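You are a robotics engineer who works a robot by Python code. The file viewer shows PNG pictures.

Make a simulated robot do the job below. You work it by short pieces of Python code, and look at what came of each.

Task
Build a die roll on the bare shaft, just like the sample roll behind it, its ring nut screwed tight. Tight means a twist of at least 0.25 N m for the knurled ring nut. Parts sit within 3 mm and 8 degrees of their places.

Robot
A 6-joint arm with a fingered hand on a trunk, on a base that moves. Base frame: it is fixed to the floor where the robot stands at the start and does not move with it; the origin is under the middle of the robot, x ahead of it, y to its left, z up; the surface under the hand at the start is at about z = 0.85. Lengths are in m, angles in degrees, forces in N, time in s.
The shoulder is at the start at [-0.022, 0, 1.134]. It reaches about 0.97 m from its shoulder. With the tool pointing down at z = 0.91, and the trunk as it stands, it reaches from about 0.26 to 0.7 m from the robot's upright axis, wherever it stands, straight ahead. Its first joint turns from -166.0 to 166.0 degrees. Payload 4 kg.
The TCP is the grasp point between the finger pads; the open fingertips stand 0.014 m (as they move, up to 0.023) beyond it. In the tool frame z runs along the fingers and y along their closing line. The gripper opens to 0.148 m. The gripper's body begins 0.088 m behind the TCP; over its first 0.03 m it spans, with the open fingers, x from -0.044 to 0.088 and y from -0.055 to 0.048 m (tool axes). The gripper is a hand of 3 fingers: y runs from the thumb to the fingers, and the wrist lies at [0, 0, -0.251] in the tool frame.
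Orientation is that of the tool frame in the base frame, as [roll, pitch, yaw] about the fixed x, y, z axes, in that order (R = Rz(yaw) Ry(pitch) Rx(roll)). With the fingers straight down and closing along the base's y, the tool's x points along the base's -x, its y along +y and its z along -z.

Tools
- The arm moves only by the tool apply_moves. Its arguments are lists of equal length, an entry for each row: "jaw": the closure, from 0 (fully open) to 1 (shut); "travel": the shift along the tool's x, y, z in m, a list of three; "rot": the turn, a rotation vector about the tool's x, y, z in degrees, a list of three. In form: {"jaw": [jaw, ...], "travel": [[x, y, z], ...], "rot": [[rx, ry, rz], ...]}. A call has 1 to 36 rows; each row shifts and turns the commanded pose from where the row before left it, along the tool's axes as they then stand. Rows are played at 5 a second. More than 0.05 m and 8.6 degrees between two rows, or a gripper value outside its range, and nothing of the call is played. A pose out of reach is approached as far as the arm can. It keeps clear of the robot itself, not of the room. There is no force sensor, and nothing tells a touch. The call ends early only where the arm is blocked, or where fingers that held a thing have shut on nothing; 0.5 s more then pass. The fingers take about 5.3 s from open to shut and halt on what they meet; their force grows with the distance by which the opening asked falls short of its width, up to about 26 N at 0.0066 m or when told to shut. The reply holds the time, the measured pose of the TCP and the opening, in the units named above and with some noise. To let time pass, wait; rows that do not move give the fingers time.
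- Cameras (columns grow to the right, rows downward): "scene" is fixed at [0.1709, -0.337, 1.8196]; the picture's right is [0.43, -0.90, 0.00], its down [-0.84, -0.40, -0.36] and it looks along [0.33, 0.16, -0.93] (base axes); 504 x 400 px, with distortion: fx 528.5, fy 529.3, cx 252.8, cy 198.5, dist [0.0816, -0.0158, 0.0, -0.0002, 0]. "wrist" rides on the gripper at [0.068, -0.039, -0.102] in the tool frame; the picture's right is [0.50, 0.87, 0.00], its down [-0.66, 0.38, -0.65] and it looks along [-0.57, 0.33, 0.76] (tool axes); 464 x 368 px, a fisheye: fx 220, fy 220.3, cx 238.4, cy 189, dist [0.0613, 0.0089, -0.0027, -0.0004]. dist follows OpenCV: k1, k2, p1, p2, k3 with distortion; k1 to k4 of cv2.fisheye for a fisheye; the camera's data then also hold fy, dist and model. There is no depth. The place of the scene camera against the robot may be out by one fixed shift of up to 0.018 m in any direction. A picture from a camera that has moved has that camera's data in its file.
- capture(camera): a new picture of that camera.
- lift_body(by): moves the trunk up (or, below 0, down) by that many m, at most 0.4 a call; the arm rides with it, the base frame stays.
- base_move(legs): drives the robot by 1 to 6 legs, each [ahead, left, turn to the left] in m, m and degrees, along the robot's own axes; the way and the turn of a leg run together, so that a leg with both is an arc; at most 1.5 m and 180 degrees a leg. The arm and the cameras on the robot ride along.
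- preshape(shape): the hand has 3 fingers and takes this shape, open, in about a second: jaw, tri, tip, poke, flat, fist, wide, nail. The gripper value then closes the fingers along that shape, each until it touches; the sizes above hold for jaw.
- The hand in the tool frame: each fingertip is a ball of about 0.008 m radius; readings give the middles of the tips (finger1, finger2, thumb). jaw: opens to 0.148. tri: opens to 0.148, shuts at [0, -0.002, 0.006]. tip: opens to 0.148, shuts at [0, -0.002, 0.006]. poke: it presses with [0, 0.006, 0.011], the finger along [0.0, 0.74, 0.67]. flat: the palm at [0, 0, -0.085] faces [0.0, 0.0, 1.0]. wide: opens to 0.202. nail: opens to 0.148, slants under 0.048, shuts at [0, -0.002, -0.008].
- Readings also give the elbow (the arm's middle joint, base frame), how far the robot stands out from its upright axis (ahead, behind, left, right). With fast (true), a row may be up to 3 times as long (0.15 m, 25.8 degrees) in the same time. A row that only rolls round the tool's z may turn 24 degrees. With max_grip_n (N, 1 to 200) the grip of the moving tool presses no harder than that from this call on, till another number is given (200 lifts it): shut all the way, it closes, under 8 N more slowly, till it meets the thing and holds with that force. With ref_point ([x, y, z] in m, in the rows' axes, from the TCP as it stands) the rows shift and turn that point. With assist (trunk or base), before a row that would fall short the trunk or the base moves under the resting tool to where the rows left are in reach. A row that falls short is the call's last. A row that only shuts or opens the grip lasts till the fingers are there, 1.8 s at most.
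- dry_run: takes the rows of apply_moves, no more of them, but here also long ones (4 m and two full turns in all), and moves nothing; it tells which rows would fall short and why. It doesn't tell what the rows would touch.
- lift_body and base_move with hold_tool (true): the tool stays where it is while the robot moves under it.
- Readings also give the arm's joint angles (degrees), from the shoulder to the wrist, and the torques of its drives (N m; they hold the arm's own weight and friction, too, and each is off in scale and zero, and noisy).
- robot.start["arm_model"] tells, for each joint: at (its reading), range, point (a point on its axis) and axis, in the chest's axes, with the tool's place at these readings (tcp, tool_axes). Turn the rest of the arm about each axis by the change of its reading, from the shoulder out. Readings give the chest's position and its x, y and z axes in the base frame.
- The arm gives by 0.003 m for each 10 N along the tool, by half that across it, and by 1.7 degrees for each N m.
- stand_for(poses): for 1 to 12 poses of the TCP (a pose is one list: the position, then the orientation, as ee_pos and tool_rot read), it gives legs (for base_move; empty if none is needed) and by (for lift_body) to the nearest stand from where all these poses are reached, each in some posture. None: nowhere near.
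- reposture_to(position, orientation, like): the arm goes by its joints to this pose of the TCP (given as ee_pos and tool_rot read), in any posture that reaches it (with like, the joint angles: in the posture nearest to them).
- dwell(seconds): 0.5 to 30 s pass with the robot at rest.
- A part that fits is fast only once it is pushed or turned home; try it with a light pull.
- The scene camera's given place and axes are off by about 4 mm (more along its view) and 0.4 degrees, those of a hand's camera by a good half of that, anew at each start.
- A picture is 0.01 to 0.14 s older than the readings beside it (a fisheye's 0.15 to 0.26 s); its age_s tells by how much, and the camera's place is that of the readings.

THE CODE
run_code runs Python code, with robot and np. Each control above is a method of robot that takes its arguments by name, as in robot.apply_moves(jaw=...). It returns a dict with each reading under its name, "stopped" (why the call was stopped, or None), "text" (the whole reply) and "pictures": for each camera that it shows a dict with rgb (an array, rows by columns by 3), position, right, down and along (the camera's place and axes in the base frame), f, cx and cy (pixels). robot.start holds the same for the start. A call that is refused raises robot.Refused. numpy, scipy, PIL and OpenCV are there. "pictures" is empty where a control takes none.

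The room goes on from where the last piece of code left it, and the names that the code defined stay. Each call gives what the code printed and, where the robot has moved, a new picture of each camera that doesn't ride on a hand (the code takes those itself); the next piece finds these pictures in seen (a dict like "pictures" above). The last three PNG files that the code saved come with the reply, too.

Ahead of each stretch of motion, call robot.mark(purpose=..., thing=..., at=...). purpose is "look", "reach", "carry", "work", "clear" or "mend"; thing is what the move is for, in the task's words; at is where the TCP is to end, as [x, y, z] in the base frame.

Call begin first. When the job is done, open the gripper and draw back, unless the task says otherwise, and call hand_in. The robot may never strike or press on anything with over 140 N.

Request:
begin()

```text
The code runs in /workdir/runs/start0.
t: 0.0
ee_pos: [0.3401, -0.057, 1.2456]
tool_rot: [179.9, 0.1, -180.0]
width: 0.1479
shape: jaw
fingertips: [[0.0708, 0.041, 0.007], [-0.0714, 0.0408, 0.0056], [0.0002, -0.0822, 0.0065]]
joint angles: [10.3, -9.8, 0.0, 101.4, 1.3, 81.5, -100.5]
joint torques: [0.31, -5.57, -0.21, -5.48, -0.06, 0.07, -0.14]
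elbow: [-0.0, 0.0033, 1.5085]
trunk travel left (down, up): [-0.283, 0.034]
robot x, y, heading: [0.0006, 0.0002, -0.0]
stands out: [0.423, 0.272, 0.355, 0.26]
chest position: [-0.0522, -0.0003, 1.1377]
chest axes: [[0.9924, 0.0, -0.1231], [0.0, 1.0, 0.0], [0.1231, 0.0, 0.9924]]
at 0 s; pictures: scene
```

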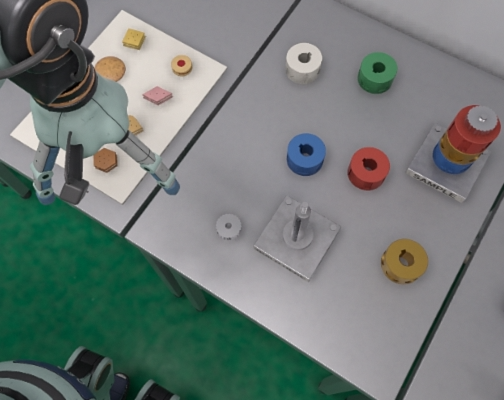

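```python
from PIL import Image
import cv2
print({k:v for k,v in robot.start.items() if k not in('pictures','text')})
p=robot.start['pictures']['scene']
print({k:v for k,v in p.items() if k!='rgb'})
def save(a,name,box=None,s=3):
    im=Image.fromarray(a)
    if box: im=im.crop(box)
    im=im.resize((int(im.width*s),int(im.height*s)),Image.BICUBIC); im.save(name)
save(p['rgb'],'a.png',(200,20,504,300),4)
w=robot.capture(camera='wrist')['pictures']['wrist']
print({k:v for k,v in w.items() if k!='rgb'})
save(w['rgb'],'w.png',None,2)
```

```text
{'stopped': None, 't': 0.0, 'ee_pos': [0.3401, -0.057, 1.2456], 'tool_rot': [179.9, 0.1, -180.0], 'width': 0.1479, 'shape': 'jaw', 'fingertips': [[0.0708, 0.041, 0.007], [-0.0714, 0.0408, 0.0056], [0.0002, -0.0822, 0.0065]], 'joint angles': [10.3, -9.8, 0.0, 101.4, 1.3, 81.5, -100.5], 'joint torques': [0.31, -5.57, -0.21, -5.48, -0.06, 0.07, -0.14], 'elbow': [-0.0, 0.0033, 1.5085], 'trunk travel left (down, up)': [-0.283, 0.034], 'robot x, y, heading': [0.0006, 0.0002, -0.0], 'stands out': [0.423, 0.272, 0.355, 0.26], 'chest position': [-0.0522, -0.0003, 1.1377], 'chest axes': [[0.9924, 0.0, -0.1231], [0.0, 1.0, 0.0], [0.1231, 0.0, 0.9924]], 'arm_model': {'at': [10.35, -9.8, 0.0, 101.37, 1.28, 81.45, -100.46], 'range': [[-164.0, 164.0], [-84.0, 118.0], [0.0, 0.0], [2.0, 147.0], [-164.0, 164.0], [-115.0, 115.0], [-172.0, 172.0]], 'point': [[0.03, 0.0, -0.1675], [0.03, 0.0, 0.0], [0.0112, 0.0034, 0.1107], [0.0042, 0.0047, 0.3754], [0.114, -0.0153, 0.4104], [0.3451, -0.0575, 0.4039], [0.3537, -0.0575, 0.3345]], 'axis': [[0.0, 0.0, -1.0], [0.1796, 0.9837, 0.0], [0.0, 0.0, 0.0], [0.1796, 0.9837, 0.0], [0.9834, -0.1795, -0.0274], [0.1802, 0.9834, 0.0224], [0.1234, 0.0, -0.9924]], 'slides': [False, False, False, False, False, False, False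], 'tcp': [0.376, -0.0575, 0.1552], 'tool_axes': [[-0.9924, 0.0, -0.1234], [0.0, 1.0, 0.0], [0.1234, 0.0, -0.9924]]}}
{'position': array([ 0.1709, -0.337 ,  1.8196]), 'right': array([ 0.4283, -0.9037,  0.    ]), 'down': array([-0.8423, -0.3992, -0.3623]), 'along': array([ 0.3274,  0.1552, -0.9321]), 'f': 528.5, 'cx': 252.8, 'cy': 198.5, 'fy': 529.3, 'dist': array([ 0.0816, -0.0158,  0.    , -0.0002,  0.    ]), 'model': 'radial', 'age_s': 0.089}
{'position': array([ 0.2725, -0.0971,  1.3476]), 'right': array([-5.010e-01,  8.654e-01, -8.000e-04]), 'down': array([0.6552, 0.3799, 0.6529]), 'along': array([ 0.5653,  0.3266, -0.7574]), 'f': 220.0, 'cx': 238.4, 'cy': 189.0, 'fy': 220.3, 'dist': array([ 0.0613,  0.0089, -0.0027, -0.0004]), 'model': 'fisheye', 'age_s': 0.194}
at 0 s; pictures: a.png, w.png
```

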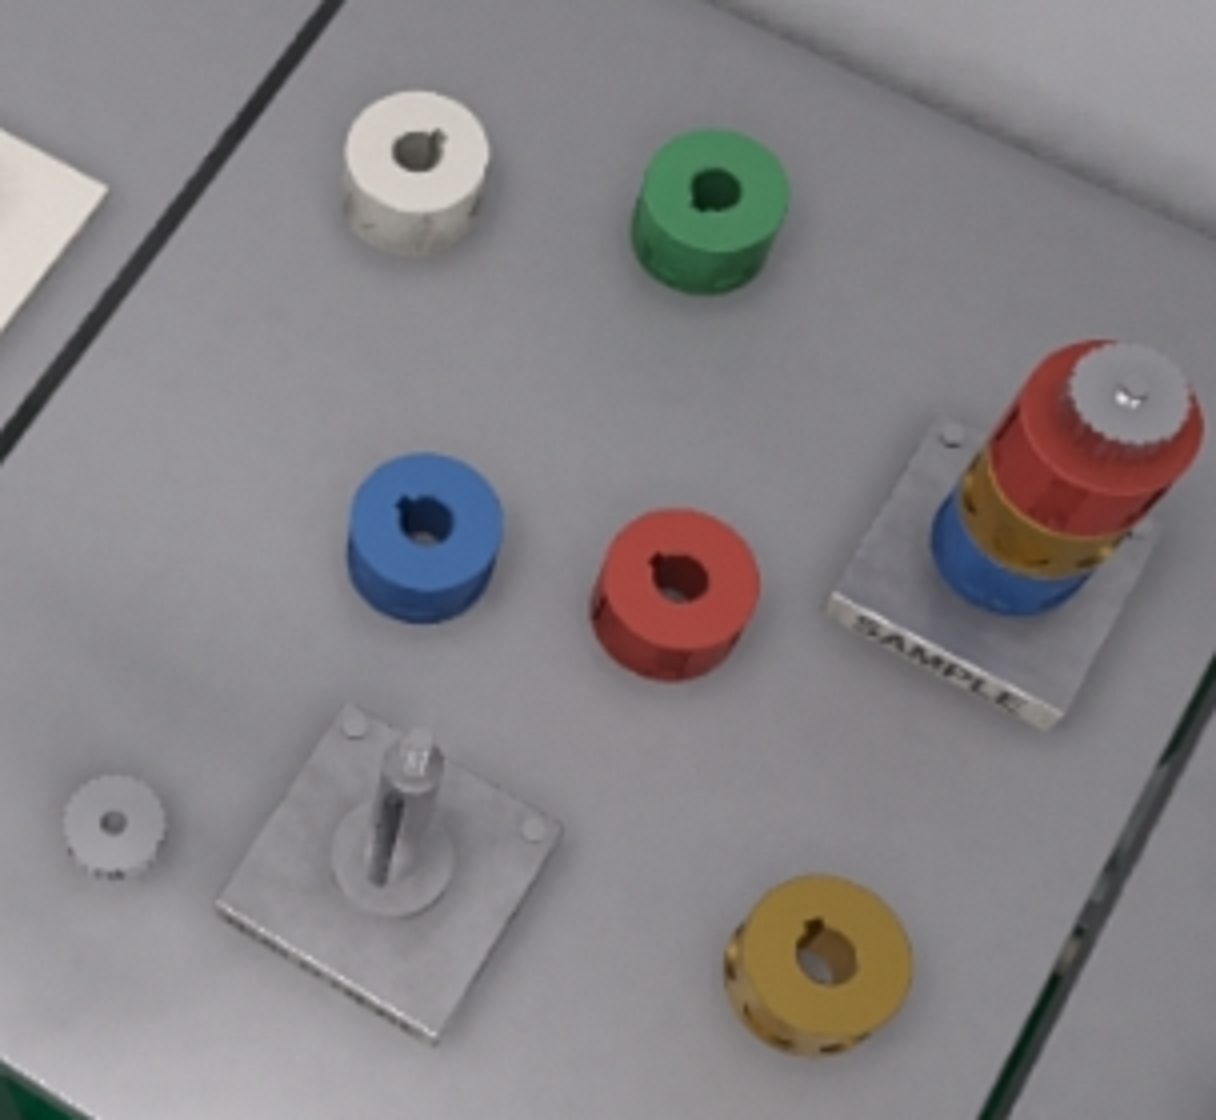

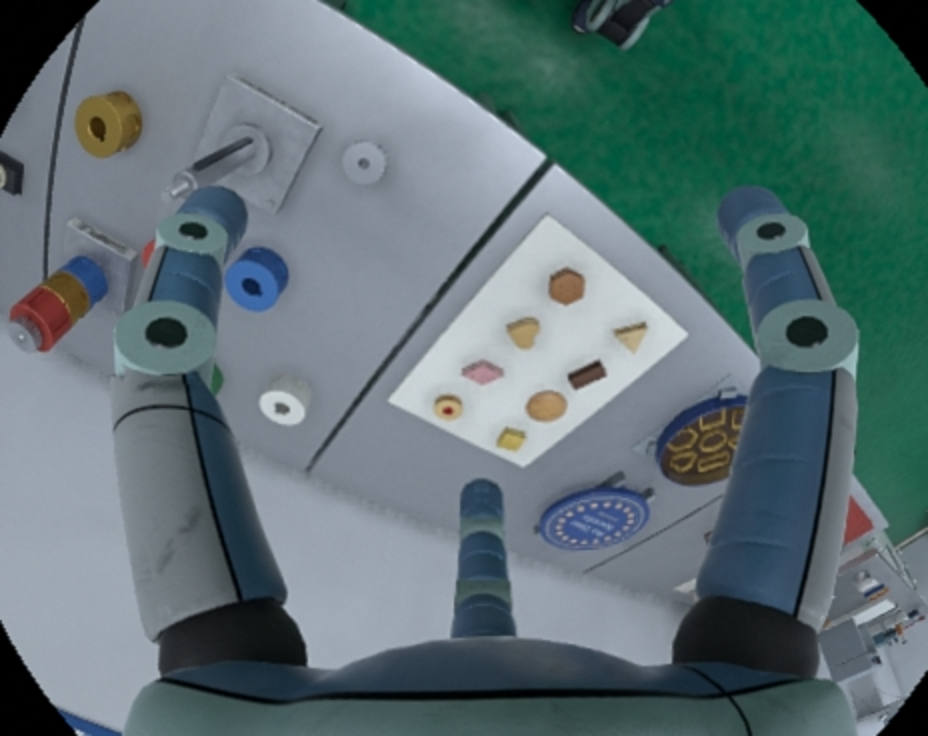

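```python
from scipy.spatial.transform import Rotation as Rot
def cap(cam,n=6):
    ps=[robot.capture(camera=cam) for i in range(n)]
    p=dict(ps[-1]['pictures'][cam])
    p['rgb']=np.mean([q['pictures'][cam]['rgb'].astype(float) for q in ps],0).round().astype(np.uint8)
    for k in('position','right','down','along'):
        p[k]=np.mean([q['pictures'][cam][k] for q in ps],0)
    p['t']=ps[-1].get('t')
    p['last']=ps[-1]
    return p
def KK(p): return np.array([[p['f'],0,p['cx']],[0,p['fy'],p['cy']],[0,0,1.]])
def RR(p):
    M=np.array([p['right'],p['down'],p['along']],float)
    u,s,vt=np.linalg.svd(M); return u@vt
def ray(p,uv):
    uv=np.array(uv,float).reshape(-1,1,2)
    if p['model']=='fisheye': n=cv2.fisheye.undistortPoints(uv,KK(p),np.array(p['dist'],float))
    else: n=cv2.undistortPoints(uv,KK(p),np.array(p['dist'],float))
    n=n.reshape(-1,2); d=np.c_[n,np.ones(len(n))]@RR(p)
    return d/np.linalg.norm(d,axis=1,keepdims=True)
def onz(p,uv,z):
    d=ray(p,uv); o=np.array(p['position']); return o+d*((z-o[2])/d[:,2])[:,None]
def proj(p,X):
    X=np.array(X,float).reshape(-1,3); c=(X-p['position'])@RR(p).T
    if p['model']=='fisheye':
        r=np.hypot(c[:,0],c[:,1]); th=np.arctan2(r,c[:,2]); k=p['dist']
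        td=th*(1+k[0]*th**2+k[1]*th**4+k[2]*th**6+k[3]*th**8)
        return np.c_[p['f']*td*c[:,0]/r+p['cx'],p['fy']*td*c[:,1]/r+p['cy']]
    return cv2.projectPoints(c,np.zeros(3),np.zeros(3),KK(p),np.array(p['dist'],float))[0].reshape(-1,2)
def tri(obs):
    A=np.zeros((3,3));b=np.zeros(3)
    for p,uv in obs:
        d=ray(p,uv)[0];M=np.eye(3)-np.outer(d,d);A+=M;b+=M@p['position']
    X=np.linalg.solve(A,b)
    return X,[ (proj(p,X)[0]-np.array(uv)).round(1) for p,uv in obs]
S0=cap('scene',12); W0=cap('wrist',12)
print(S0['t'],W0['t'], S0['last']['text'])
save(S0['rgb'],'a.png',(200,180,350,290),8)
save(S0['rgb'],'b.png',(394,90,504,210),8)
save(W0['rgb'],'c.png',(0,20,200,200),6)
```

```text
None None taken
at 0 s; pictures: a.png, b.png, c.png
```

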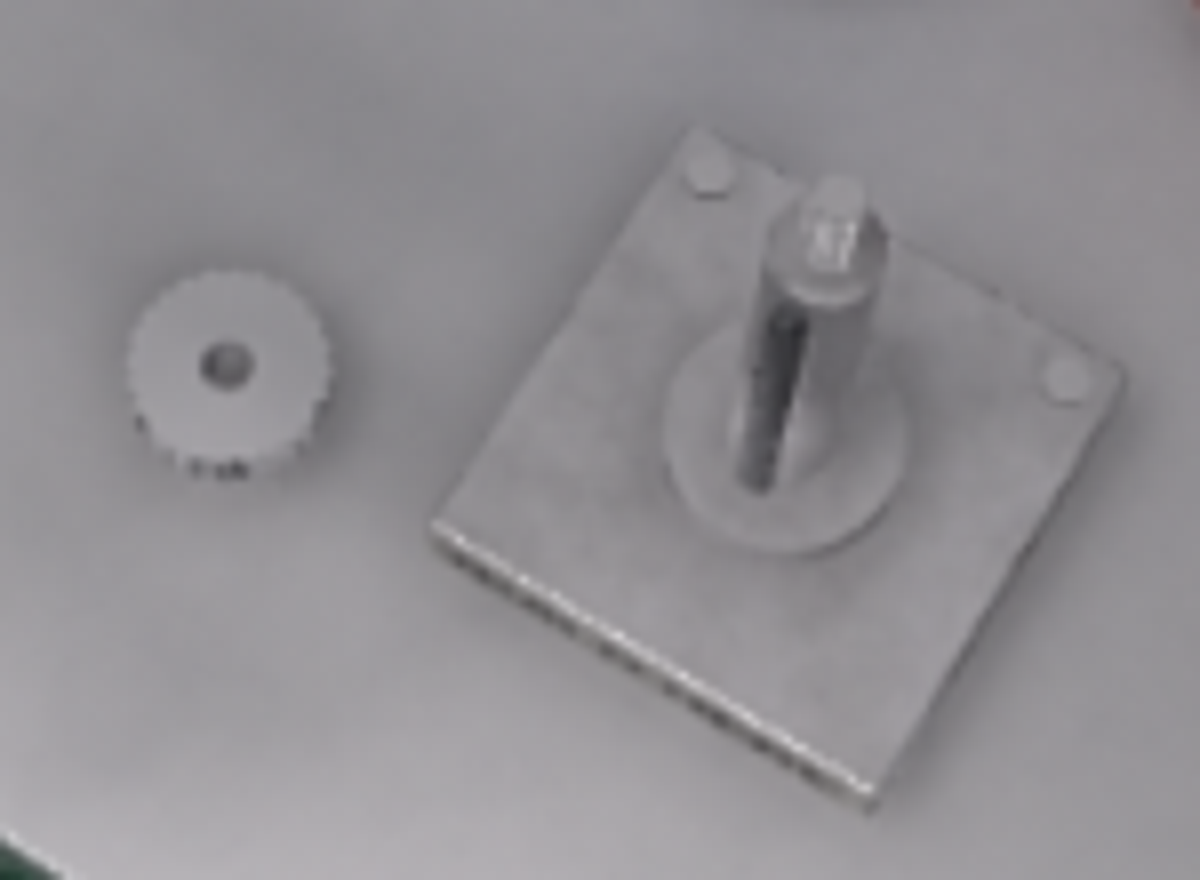

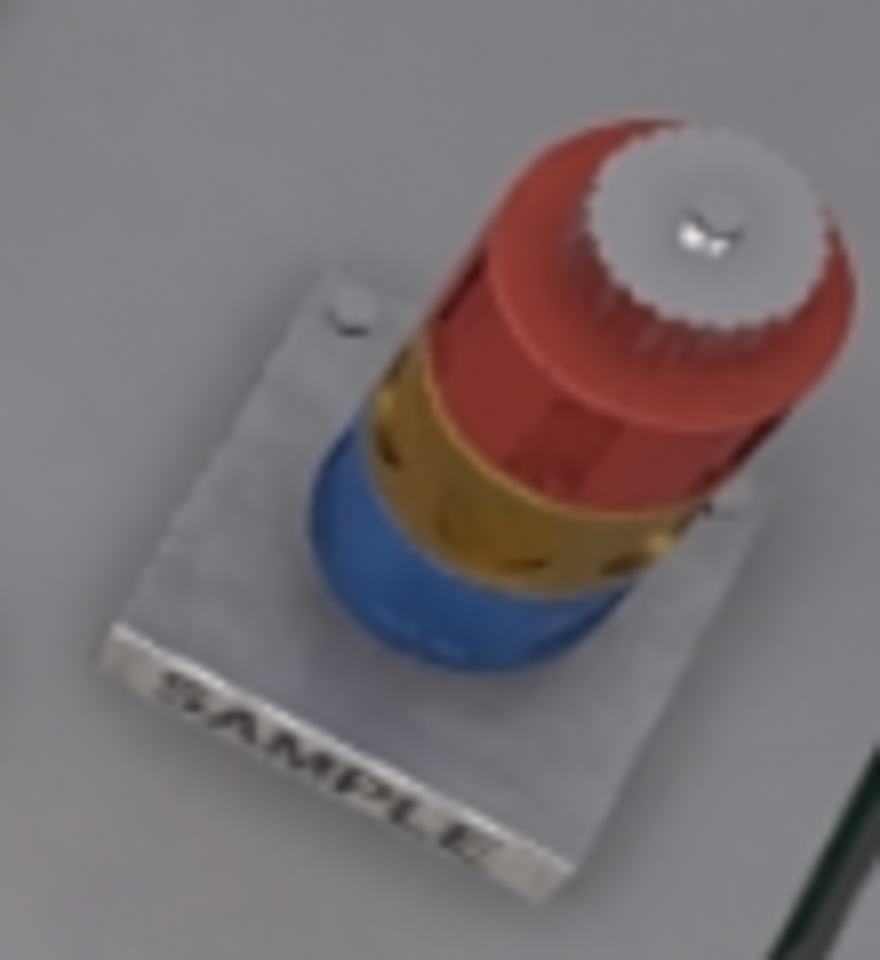

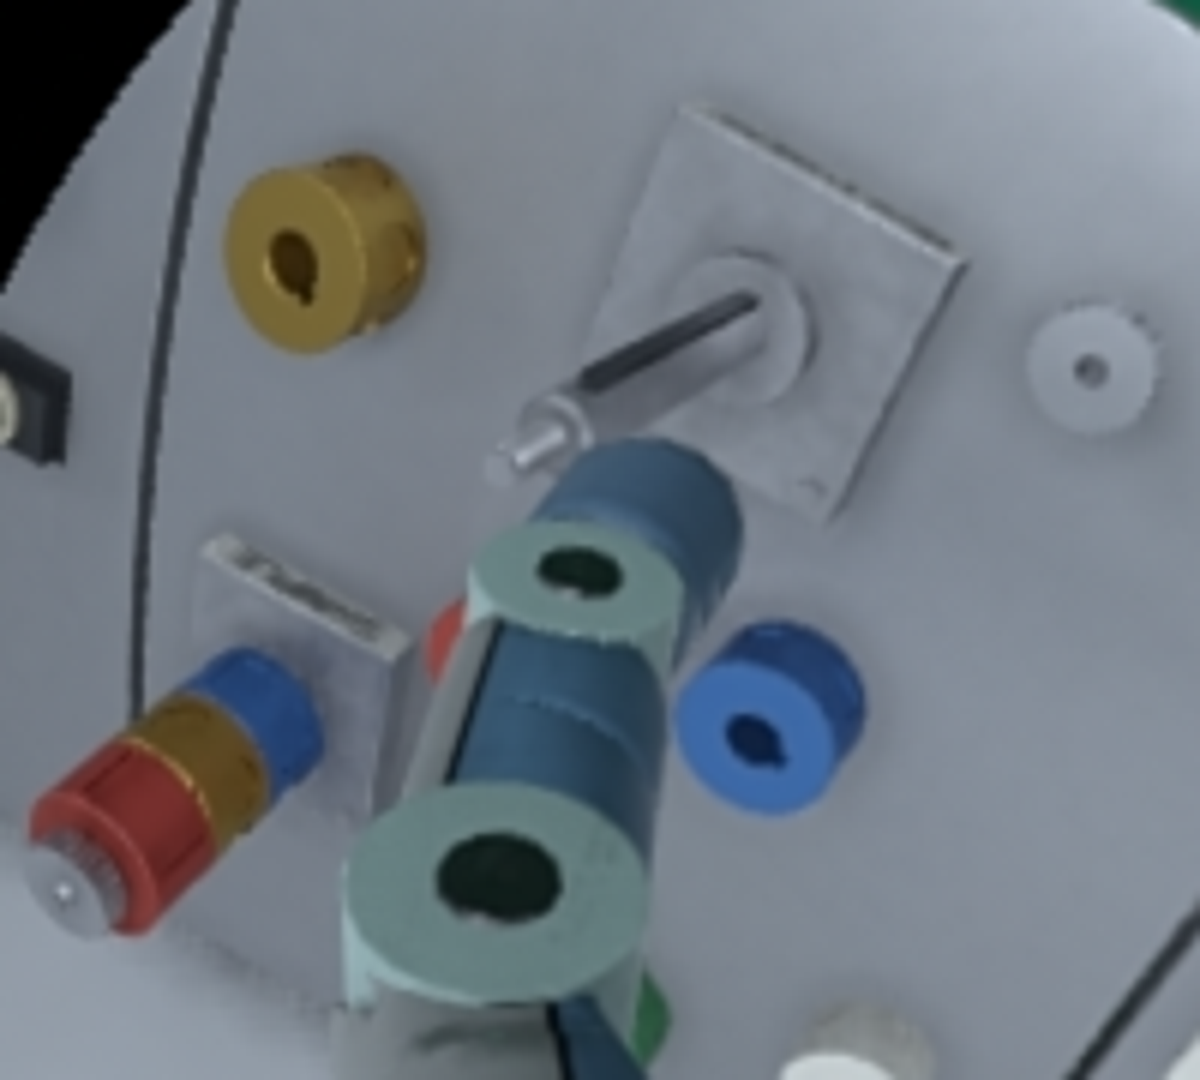

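```python
def U(box,s): return lambda u,v:(box[0]+(u+.5)/s-.5,box[1]+(v+.5)/s-.5)
a=U((200,180),8); b=U((394,90),8); c=U((0,20),6); a4=U((200,20),4); w2=U((0,0),2)
F={'nut':(a(228,365),c(1091,371)),
'tip':(a(838,195),c(500,467)),
'shoulder':(a(826,243),c(556,430)),
'plateNL':(a(432,520),c(966,262)),
'plateNR':(a(872,793),c(685,108)),
'plateFL':(a(695,125),c(828,522)),
'collar':(a(786,432),c(738,330)),
'blue':(a4(426,519),c(754,738)),
'yellow':(a4(827,955),c(293,260)),
'white':(a4(417,151),w2(282,407)),
'samptip':(b(715,210),c(60,895)),
'sampNL':(b(115,628),c(392,660)),
'sampNR':(b(572,870),c(203,552)),
'keybot':(a(756,490),c(755,297)),
'keytop':(a(790,315),c(585,380)),
}
for k,(u,v) in F.items():
    X,e=tri([(S0,u),(W0,v)]); print(k,X.round(4),e)
save(S0['rgb'],'a.png',(275,120,400,200),9)
save(S0['rgb'],'b.png',(370,230,440,295),12)
```

```text
nut [ 0.4433 -0.153   0.8304] [array([-0.5,  1.6]), array([-0.4,  1.3])]
tip [ 0.4773 -0.2838  1.0172] [array([-0.2,  1.6]), array([-0.1,  1.6])]
shoulder [ 0.4773 -0.2839  0.9865] [array([-0.3,  2.1]), array([-0.2,  1.9])]
plateNL [ 0.4271 -0.2152  0.8301] [array([-0.9,  2.5]), array([-0.8,  2.1])]
plateNR [ 0.4096 -0.3373  0.844 ] [array([-0.7,  1.8]), array([-0.6,  1.5])]
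plateFL [ 0.5507 -0.2316  0.8316] [array([-0.1,  1.3]), array([-0.1,  1. ])]
collar [ 0.4789 -0.2853  0.8539] [array([-0.4,  1.6]), array([-0.3,  1.3])]
blue [ 0.6495 -0.2296  0.8583] [array([0.1, 0.7]), array([0.1, 0.5])]
yellow [ 0.5154 -0.484   0.8708] [array([-0.3,  1.6]), array([-0.2,  1.2])]
white [ 0.8533 -0.1352  0.8569] [array([-0.3, -0.6]), array([-0.2, -0.4])]
samptip [ 0.7557 -0.4942  1.0169] [array([0.1, 1. ]), array([0.1, 0.6])]
sampNL [ 0.7052 -0.4289  0.8444] [array([0. , 0.6]), array([0. , 0.4])]
sampNR [ 0.6903 -0.5496  0.8457] [array([-0. ,  0.3]), array([0. , 0.2])]
keybot [ 0.4646 -0.2841  0.8497] [array([-0.3,  1.2]), array([-0.3,  1. ])]
keytop [ 0.4629 -0.2827  0.9767] [array([-0.3,  2. ]), array([-0.3,  1.9])]
at 0 s; pictures: a.png, b.png
```

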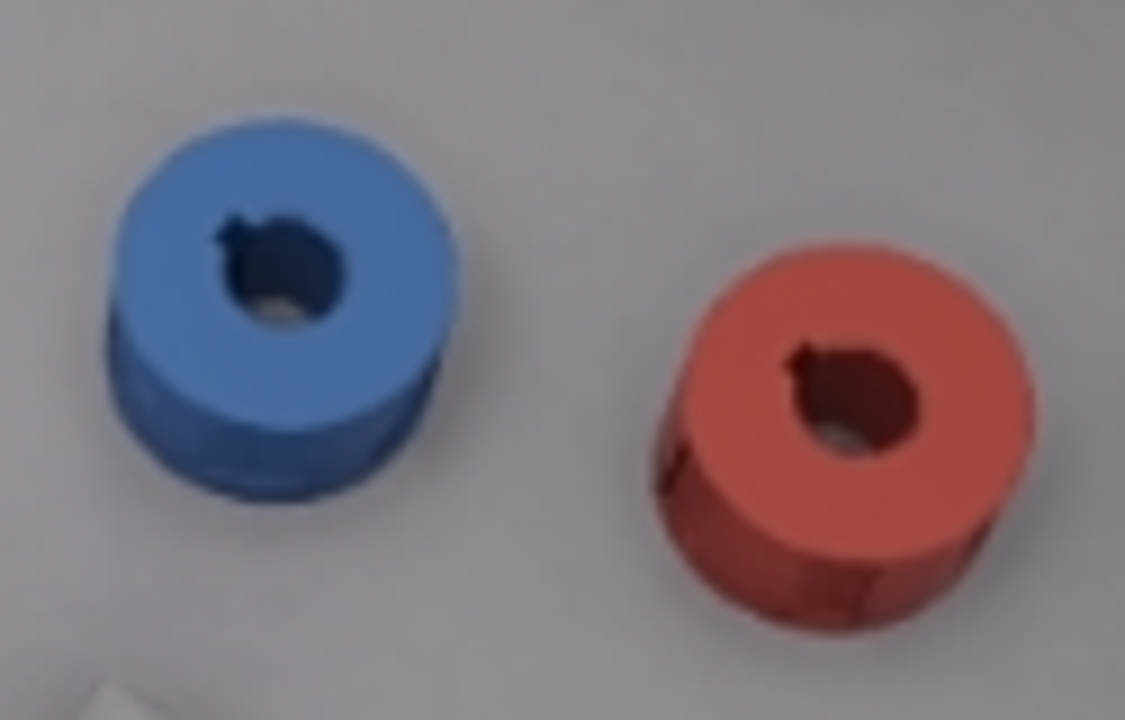

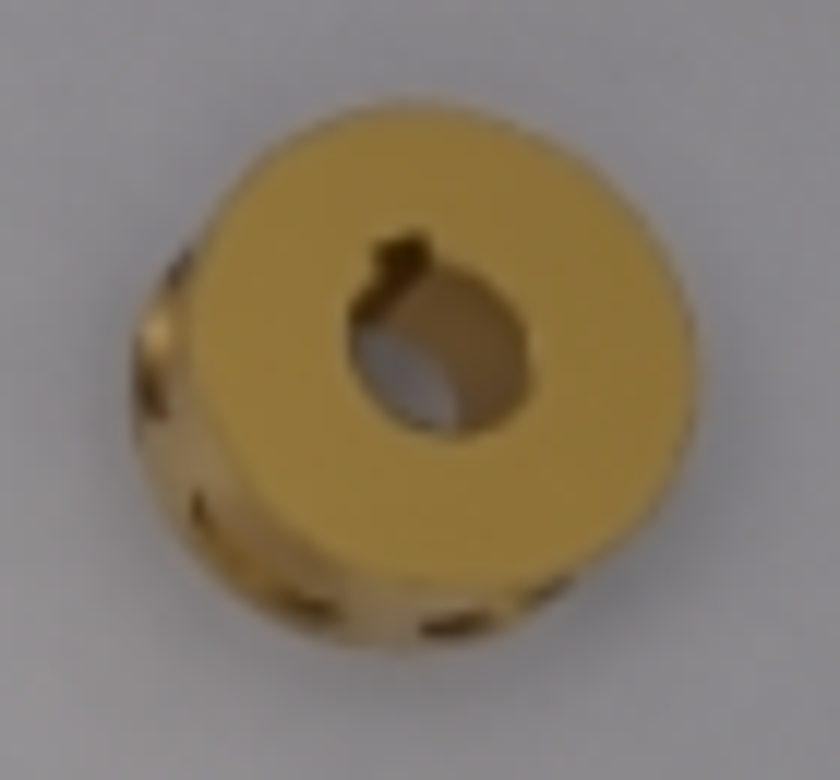

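```python
from scipy.optimize import least_squares
save(S0['rgb'],'a.png',(0,0,252,260),4)
save(W0['rgb'],'b.png',(140,60,360,250),5)
for uv in [(122,235),(380,400),(0,163),(200,308),(178,295),(335,393),(110,360),(175,395)]:
    print(uv,onz(S0,uv,0.85).round(3),onz(S0,uv,0.0).round(3))
poses=[[0.64,-0.23,0.88,180,0,180],[0.66,-0.35,0.88,180,0,180],[0.51,-0.48,0.88,180,0,180],[0.47,-0.28,1.10,180,0,180],[0.66,-0.35,1.0,180,0,180],[0.44,-0.15,0.865,180,0,180]]
print(robot.stand_for(poses=poses))
```

```text
(122, 235) [[0.337 0.018 0.85 ]] [[0.483 0.329 0.   ]]
(380, 400) [[ 0.274 -0.527  0.85 ]] [[ 0.364 -0.693  0.   ]]
(0, 163) [[0.365 0.31  0.85 ]] [[ 0.535  0.877 -0.   ]]
(200, 308) [[ 0.278 -0.18   0.85 ]] [[ 0.372 -0.043  0.   ]]
(178, 295) [[ 0.282 -0.133  0.85 ]] [[0.379 0.046 0.   ]]
(335, 393) [[ 0.251 -0.454  0.85 ]] [[ 0.32  -0.557  0.   ]]
(110, 360) [[ 0.133 -0.08   0.85 ]] [[0.1   0.145 0.   ]]
(175, 395) [[ 0.131 -0.209  0.85 ]] [[ 0.096 -0.098  0.   ]]
{'stopped': None, 'text': 'legs: [[0.15, -0.225, 0.0]]\nby: 0.0', 'legs': [[0.15, -0.225, 0.0]], 'by': 0.0, 'pictures': {}}
at 0 s; pictures: scene, a.png, b.png
```

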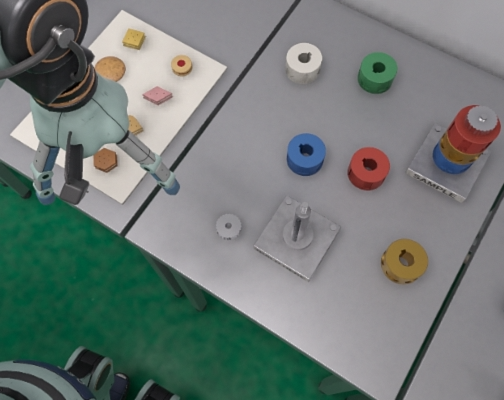

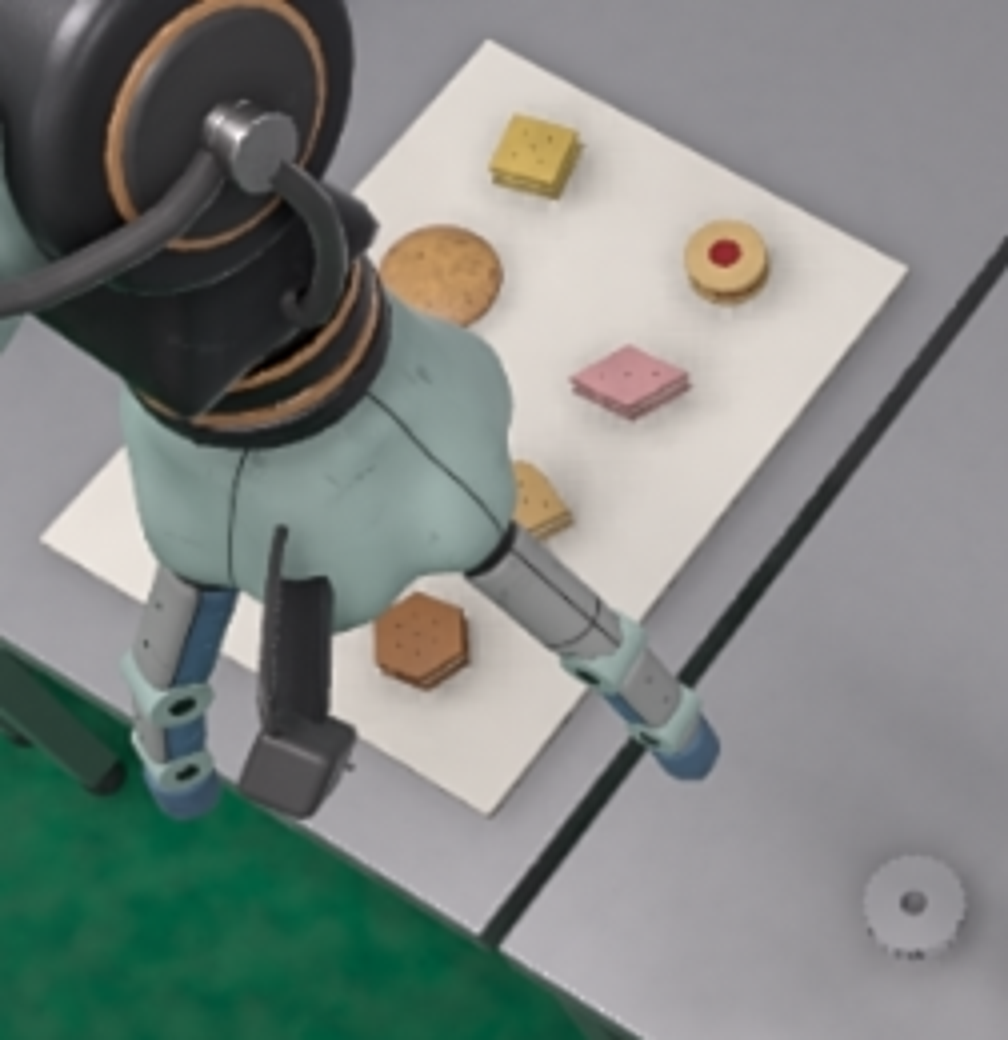

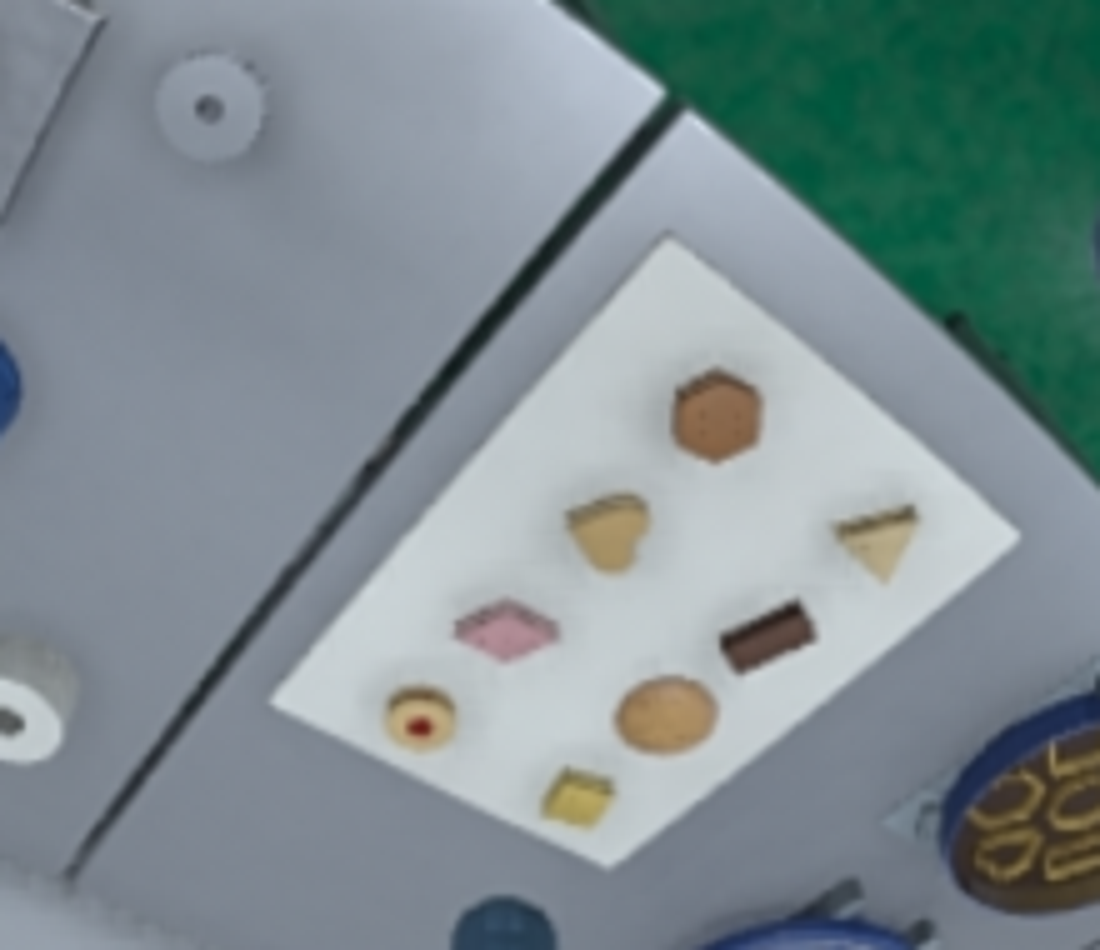

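```python
s4=U((0,0),4); w5=U((140,60),5)
F.update({'p1':(s4(490,814),w5(668,234)),'p2':(s4(908,268),w5(270,702)),'p3':(s4(488,39),w5(609,868)),'p4':(s4(40,540),w5(1021,536)),
 't1':(s4(497,950),w5(666,93)),'t2':(s4(480,938),w5(686,109)),'jam':(s4(725,253),w5(419,726))})
def adj(p,x):
    q=dict(p); Rm=RR(p)
    q['position']=p['position']+x[:3]@Rm
    R2=Rot.from_rotvec(x[3:6]).as_matrix()@Rm
    q['right'],q['down'],q['along']=R2
    return q
keys=list(F)
X0=np.array([tri([(S0,F[k][0]),(W0,F[k][1])])[0] for k in keys])
def res(x):
    s=adj(S0,x[:6]); w=adj(W0,x[6:12]); zt=x[12]; X=x[13:].reshape(-1,3); D=dict(zip(keys,X))
    r=[((proj(s,X)-np.array([F[k][0] for k in keys]))/.4).ravel(),((proj(w,X)-np.array([F[k][1] for k in keys]))/.4).ravel(),
       x[:3]/.009,x[3:6]/np.radians(.4),x[6:9]/.0025,x[9:12]/np.radians(.25),[(zt-.85)/.004]]
    r.append([(D[k][2]-zt)/.001 for k in('p1','p2','p3','p4','t1','t2')])
    r.append((D['tip']-D['collar'])[:2]/.0005); r.append((D['shoulder']-D['collar'])[:2]/.0005)
    r.append([(D[i][2]-D[j][2])/.0005 for i,j in[('blue','yellow'),('blue','white'),('tip','samptip'),('plateNL','plateNR'),('plateNL','plateFL'),('plateNL','sampNL'),('plateNL','sampNR')]])
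    return np.concatenate(r)
o=least_squares(res,np.r_[np.zeros(12),.85,X0.ravel()],loss='soft_l1')
print(o.x[:3]@RR(S0),np.degrees(o.x[3:6]),o.x[6:9],np.degrees(o.x[9:12]),o.x[12],o.cost)
D=dict(zip(keys,o.x[13:].reshape(-1,3)))
for k in keys: print(k,D[k].round(4))
SA=adj(S0,o.x[:6]); xs=o.x[:6].copy()
a9=U((275,120),9); b12=U((370,230),12)
zt=D['blue'][2]
for n,cc,kk,e1,e2,h1,h2 in [('blue',a9(285,271),a9(223,225),a9(113,271),a9(458,271),a9(223,271),a9(347,271)),('red',a9(856,401),a9(796,352),a9(679,395),a9(1035,407),a9(793,398),a9(920,405)),('yellow',b12(441,346),b12(400,235),b12(187,335),b12(697,357),b12(349,340),b12(534,352))]:
    P=onz(SA,[cc,kk,e1,e2,h1,h2],zt); d=P[1]-P[0]
    print(n,P[0].round(4),'key',np.degrees(np.arctan2(d[1],d[0])).round(1),np.linalg.norm(d).round(4),'D',np.linalg.norm(P[2]-P[3]).round(4),'bore',np.linalg.norm(P[4]-P[5]).round(4))
d=D['plateNL']-D['plateNR'];print(np.degrees(np.arctan2(d[1],d[0])),np.linalg.norm(d))
P=onz(SA,[a(127,365),a(331,365),a(202,365),a(254,365)],D['nut'][2]);print('nut',np.linalg.norm(P[0]-P[1]),np.linalg.norm(P[2]-P[3]))
```

```text
[-0.00649453 -0.0007789  -0.00535987] [-0.25813965  0.57137816  0.01251288] [-0.00018522  0.0006619  -0.00023169] [ 0.01450225  0.05210992 -0.00215684] 0.8493788590140732 14.291108650614316
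nut [ 0.4287 -0.1499  0.8669]
tip [ 0.4659 -0.2761  1.032 ]
shoulder [ 0.4657 -0.276   1.0034]
plateNL [ 0.4142 -0.2091  0.8657]
plateNR [ 0.4005 -0.3274  0.8657]
plateFL [ 0.5314 -0.2242  0.8656]
collar [ 0.4658 -0.2761  0.8797]
blue [ 0.6264 -0.2224  0.8888]
yellow [ 0.5037 -0.4699  0.8888]
white [ 0.82   -0.1325  0.8887]
samptip [ 0.7355 -0.4796  1.0319]
sampNL [ 0.6855 -0.4151  0.8657]
sampNR [ 0.6713 -0.5325  0.8657]
keybot [ 0.4519 -0.2753  0.8757]
keytop [ 0.4516 -0.2746  0.9945]
p1 [0.3849 0.0605 0.8494]
p2 [0.7557 0.0177 0.8495]
p3 [0.7891 0.2985 0.8494]
p4 [0.4171 0.3413 0.8494]
t1 [0.3279 0.022  0.8493]
t2 [0.3294 0.0329 0.8493]
jam [0.7097 0.102  0.8695]
blue [ 0.6262 -0.2226  0.8888] key 74.9 0.0172 D 0.0745 bore 0.0268
red [ 0.6495 -0.3448  0.8888] key 71.0 0.0166 D 0.075 bore 0.0267
yellow [ 0.5035 -0.4696  0.8888] key 39.4 0.0175 D 0.0744 bore 0.027
83.4035489201128 0.11908456648172948
nut 0.0481797522124726 0.012281631020986008
at 0 s; pictures: none, as the robot has not moved
```

```python
robot.mark(purpose='reach',thing='blue die ring',at=[0.626,-0.2226,0.876])
r=robot.base_move(legs=[[0.06,-0.22,0]])
print(r['text'])
ps=[robot.capture(camera='wrist')['pictures']['wrist'] for i in range(10)]
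print(np.std([p['position'] for p in ps],0),np.std([p['along'] for p in ps],0))
W1=cap('wrist',12); print({k:v for k,v in W1.items() if k not in('rgb','last')})
save(W1['rgb'],'a.png',None,2.5)
```

```text
t: 2.9
ee_pos: [0.4004, -0.2749, 1.2452]
tool_rot: [179.9, 0.1, -180.0]
width: 0.1479
shape: jaw
fingertips: [[0.0708, 0.041, 0.007], [-0.0714, 0.0408, 0.0056], [0.0002, -0.0822, 0.0065]]
joint angles: [10.3, -9.8, 0.0, 101.4, 1.3, 81.5, -100.5]
joint torques: [0.31, -5.56, -0.24, -5.39, -0.02, 0.07, -0.16]
elbow: [0.0584, -0.214, 1.5105]
trunk travel left (down, up): [-0.283, 0.034]
robot x, y, heading: [0.064, -0.2168, -0.2]
stands out: [0.424, 0.272, 0.354, 0.26]
chest position: [0.0096, -0.218, 1.1382]
chest axes: [[0.9924, 0.0001, -0.1232], [0.0, 1.0, 0.0002], [0.1232, -0.0002, 0.9924]]
[5.55111512e-17 5.55111512e-17 0.00000000e+00] [0.00000000e+00 5.55111512e-17 1.11022302e-16]
{'position': array([ 0.3332, -0.3126,  1.3469]), 'right': array([-4.993e-01,  8.665e-01, -5.000e-04]), 'down': array([0.6562, 0.3785, 0.6528]), 'along': array([ 0.5659,  0.3256, -0.7575]), 'f': 220.0, 'cx': 238.4, 'cy': 189.0, 'fy': 220.3, 'dist': array([ 0.0613,  0.0089, -0.0027, -0.0004]), 'model': 'fisheye', 'age_s': 0.209, 't': None}
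at 3 s; pictures: scene, a.png
```

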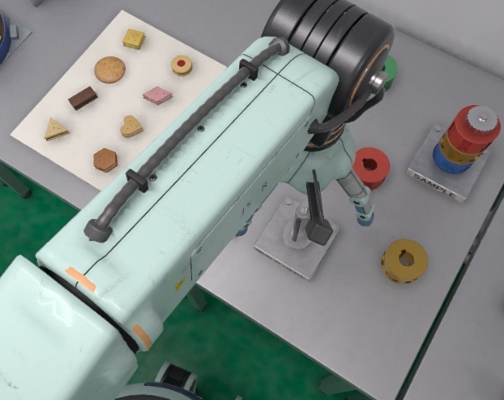

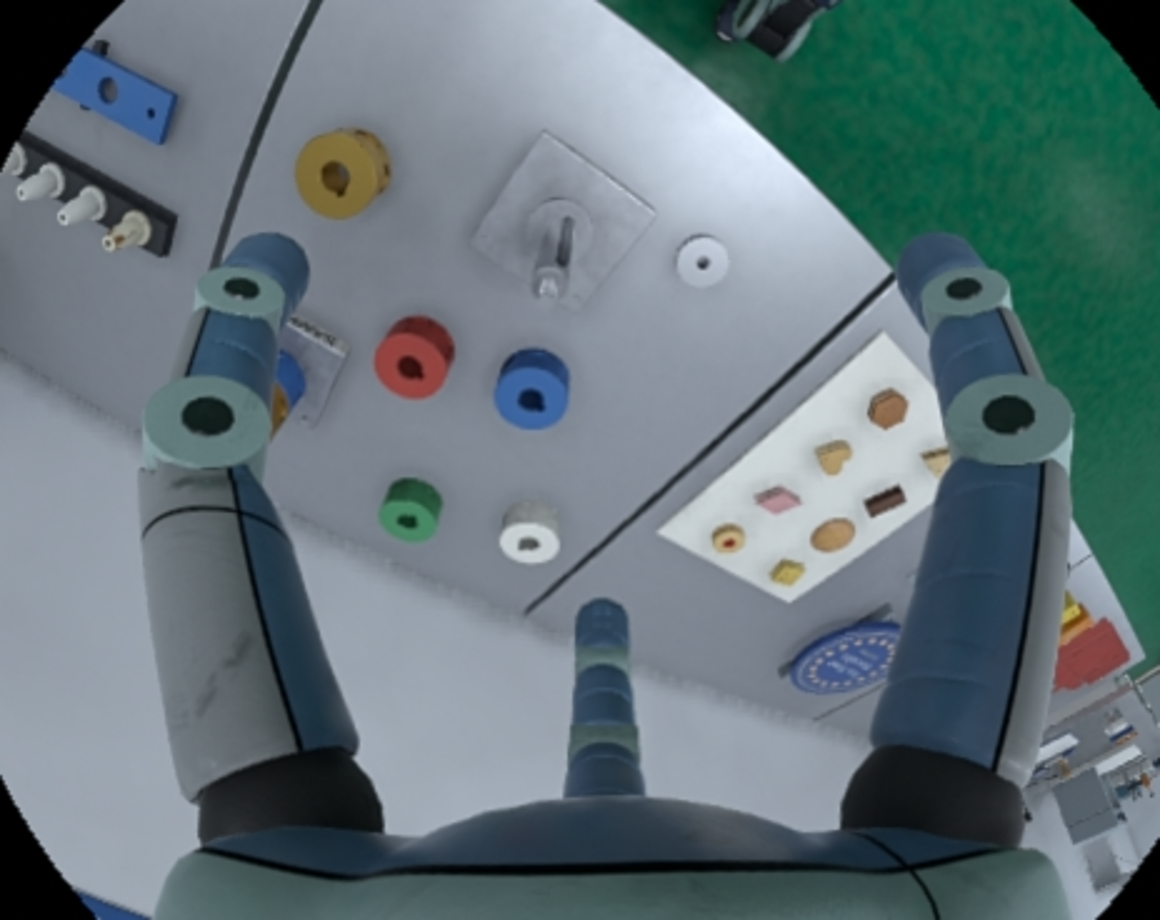

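```python
q=robot.capture(camera='wrist'); print({k:v for k,v in q.items() if k!='pictures'}, q['pictures']['wrist']['position'])
def circ(c,r,n=72,a0=0,a1=360):
    t=np.radians(np.linspace(a0,a1,n,endpoint=False)); return np.c_[c[0]+r*np.cos(t),c[1]+r*np.sin(t),np.full(n,c[2])]
def show(p,name,box,s,pts=(),gain=1):
    x0,y0,x1,y1=box
    im=np.array(Image.fromarray(np.clip(p['rgb']*float(gain),0,255).astype(np.uint8)).crop(box).resize((int((x1-x0)*s),int((y1-y0)*s)),Image.BICUBIC))
    for X in pts:
        for u,v in proj(p,X):
            cv2.circle(im,(int(round((u-x0+.5)*s-.5)),int(round((v-y0+.5)*s-.5))),1,(0,255,0),-1)
    Image.fromarray(im).save(name)
SH=np.array([0.4658,-0.2761])
pts=[circ([*SH,.878],.028),circ([*SH,1.003],.0125,24),circ([*SH,1.032],.006,12),circ([.6262,-.2226,.889],.0375),circ([.6495,-.3448,.889],.0375),circ([.5035,-.4696,.889],.0375),circ(D['nut'],.024)]
show(W1,'a.png',(110,40,300,180),6,pts)
show(W1,'b.png',(180,45,300,130),10)
```

```text
{'stopped': None, 'text': 'taken', 'taken': ''} [ 0.3332 -0.3126  1.3469]
at 3 s; pictures: a.png, b.png
```

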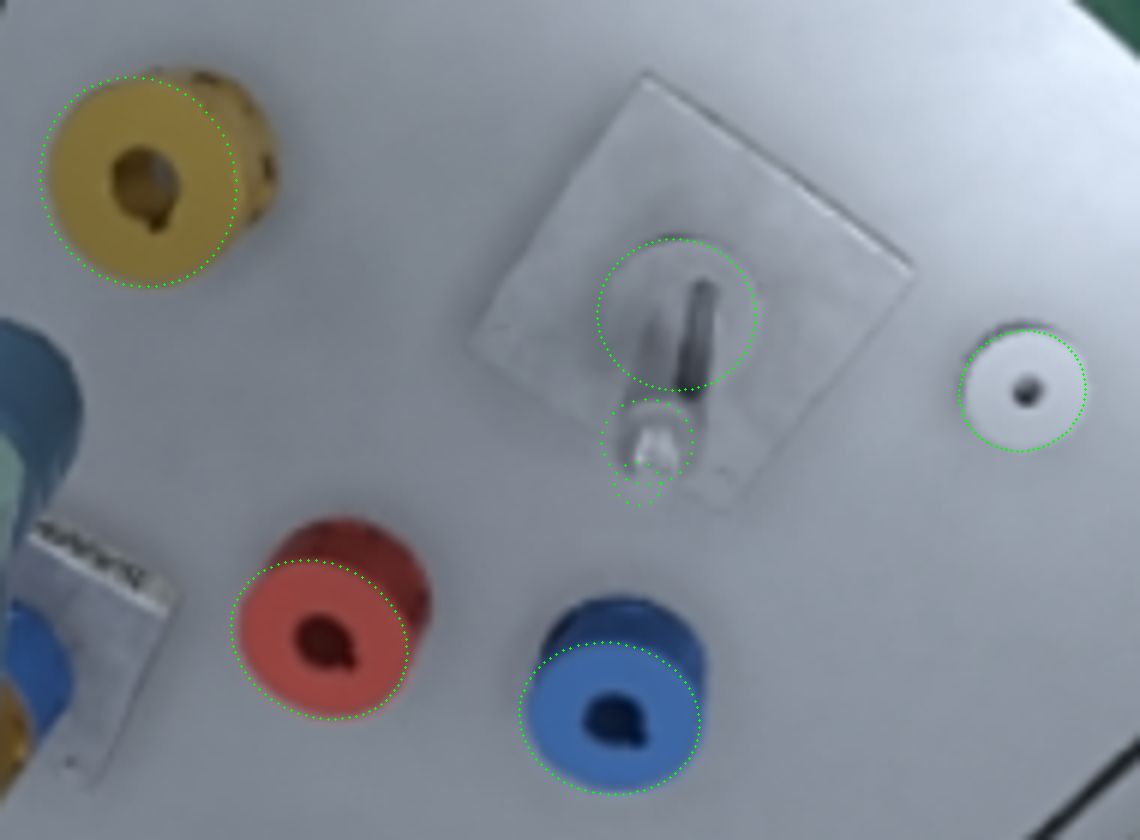

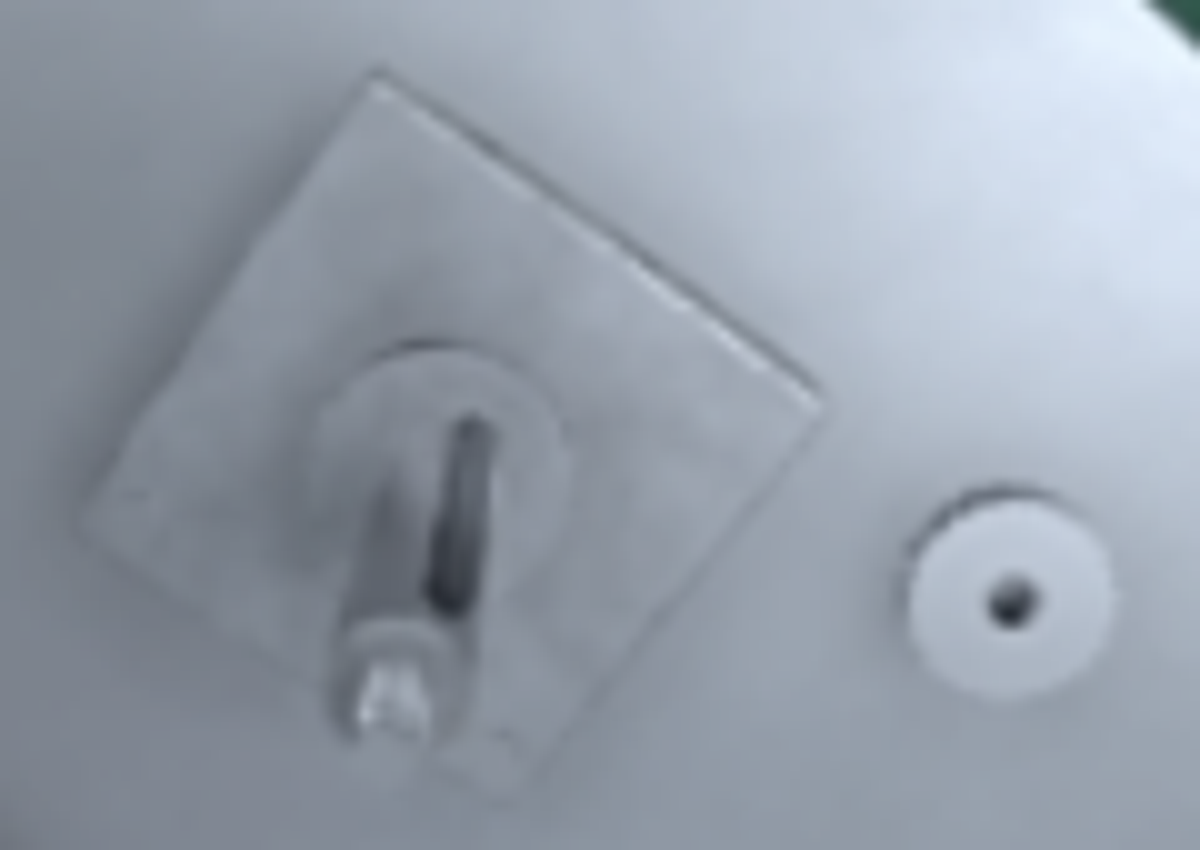

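```python
def Ryaw(y): return Rot.from_euler('xyz',[180,0,y],degrees=True)
C=dict(P=np.array([0.4008,-0.2743,1.2454]),yaw=180.,jaw=0.)
LOG=[]
def rows_for(path):
    P=C['P'].copy();y=C['yaw'];J=[];T=[];Rr=[]
    for q in path:
        T.append(Ryaw(y).inv().apply(np.array(q[:3])-P).tolist()); Rr.append([0.,0.,float(-(q[3]-y))]); J.append(float(np.clip(q[4],0,1)))
        P=np.array(q[:3]);y=q[3]
    return dict(jaw=J,travel=T,rot=Rr)
def cur(): return np.r_[C['P'],C['yaw'],C['jaw']]
def rep(r):
    e=np.array(r['ee_pos'])-C['P']
    print('t',r['t'],'stopped',r['stopped'],'ee',r['ee_pos'],'err mm',(e*1e3).round(1),'rot',r['tool_rot'],'cmd yaw',round(C['yaw'],1),'w',r['width'])
    print('   tips',r['fingertips'],'\n   q',r['joint angles'],'tau',r['joint torques'],'chest',r['chest position'])
def play(path,**kw):
    r=robot.apply_moves(**rows_for(path),**kw)
    q=path[-1]; C['P']=np.array(q[:3],float);C['yaw']=float(q[3]);C['jaw']=float(q[4])
    LOG.append((cur(),r)); rep(r)
    if r['stopped']: print(r['text'])
    return r
def ease(n):
    t=np.arange(1,n+1)/n; return .5-.5*np.cos(np.pi*t)
def trap(n,k=3):
    v=np.minimum(np.minimum(np.arange(1,n+1),np.arange(n,0,-1))/k,1); return np.cumsum(v)/v.sum()
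def bez(ctrl,yaw=None,jaw=None,n=10,s=None):
    s=trap(n) if s is None else s
    c0=cur(); pts=[c0[:3]]+[np.array(c,float) for c in ctrl]
    yaw=c0[3] if yaw is None else yaw; jaw=c0[4] if jaw is None else jaw
    out=[]
    for u in s:
        p=pts
        while len(p)>1: p=[(1-u)*a_+u*b_ for a_,b_ in zip(p[:-1],p[1:])]
        out.append(np.r_[p[0],c0[3]+u*(yaw-c0[3]),c0[4]+u*(jaw-c0[4])])
    return np.array(out)
def chk(path):
    d=np.diff(np.vstack([cur(),path]),axis=0); print('rows',len(path),'max step',np.linalg.norm(d[:,:3],axis=1).max().round(4),abs(d[:,3]).max().round(2))
    print(robot.dry_run(**rows_for(path))['text'])
path=bez([[0.60,-0.23,1.17],[0.6262,-0.2226,0.945]],yaw=45,jaw=0.28,n=18)
chk(path)
```

```text
rows 18 max step 0.0269 8.44
every row is in reach
fingertips at the last pose, as now bent (base frame): [[0.706, -0.201, 0.939], [0.605, -0.302, 0.939], [0.569, -0.164, 0.939]]
at 3 s; pictures: scene
```

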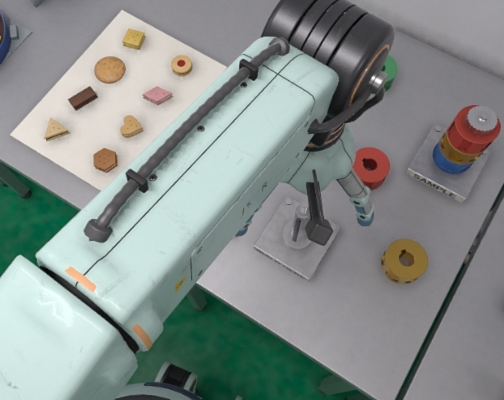

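```python
robot.mark(purpose='reach',thing='blue die ring',at=[0.626,-0.2226,0.89])
r=play(path)
W2=cap('wrist',10); W2['cmd']=cur(); W2['r']=r
print(W2['position'],W2['along'])
show(W2,'a.png',(0,0,464,368),2.5,pts)
```

```text
t 6.8 stopped None ee [0.6271, -0.2209, 0.9459] err mm [0.9 1.7 0.9] rot [-179.8, -0.1, 45.0] cmd yaw 45.0 w 0.1062
   tips [[0.0533, 0.0301, 0.0058], [-0.0532, 0.0294, 0.0062], [0.0001, -0.0608, 0.0059]] 
   q [0.6, 37.7, 0.0, 82.2, 0.3, 53.1, 44.3] tau [0.42, -15.26, -0.23, -4.66, 0.07, 0.0, -0.18] chest [0.0097, -0.2178, 1.1382]
[ 0.649  -0.1455  1.0477] [-0.1701 -0.6283 -0.7592]
at 7 s; pictures: scene, a.png
```

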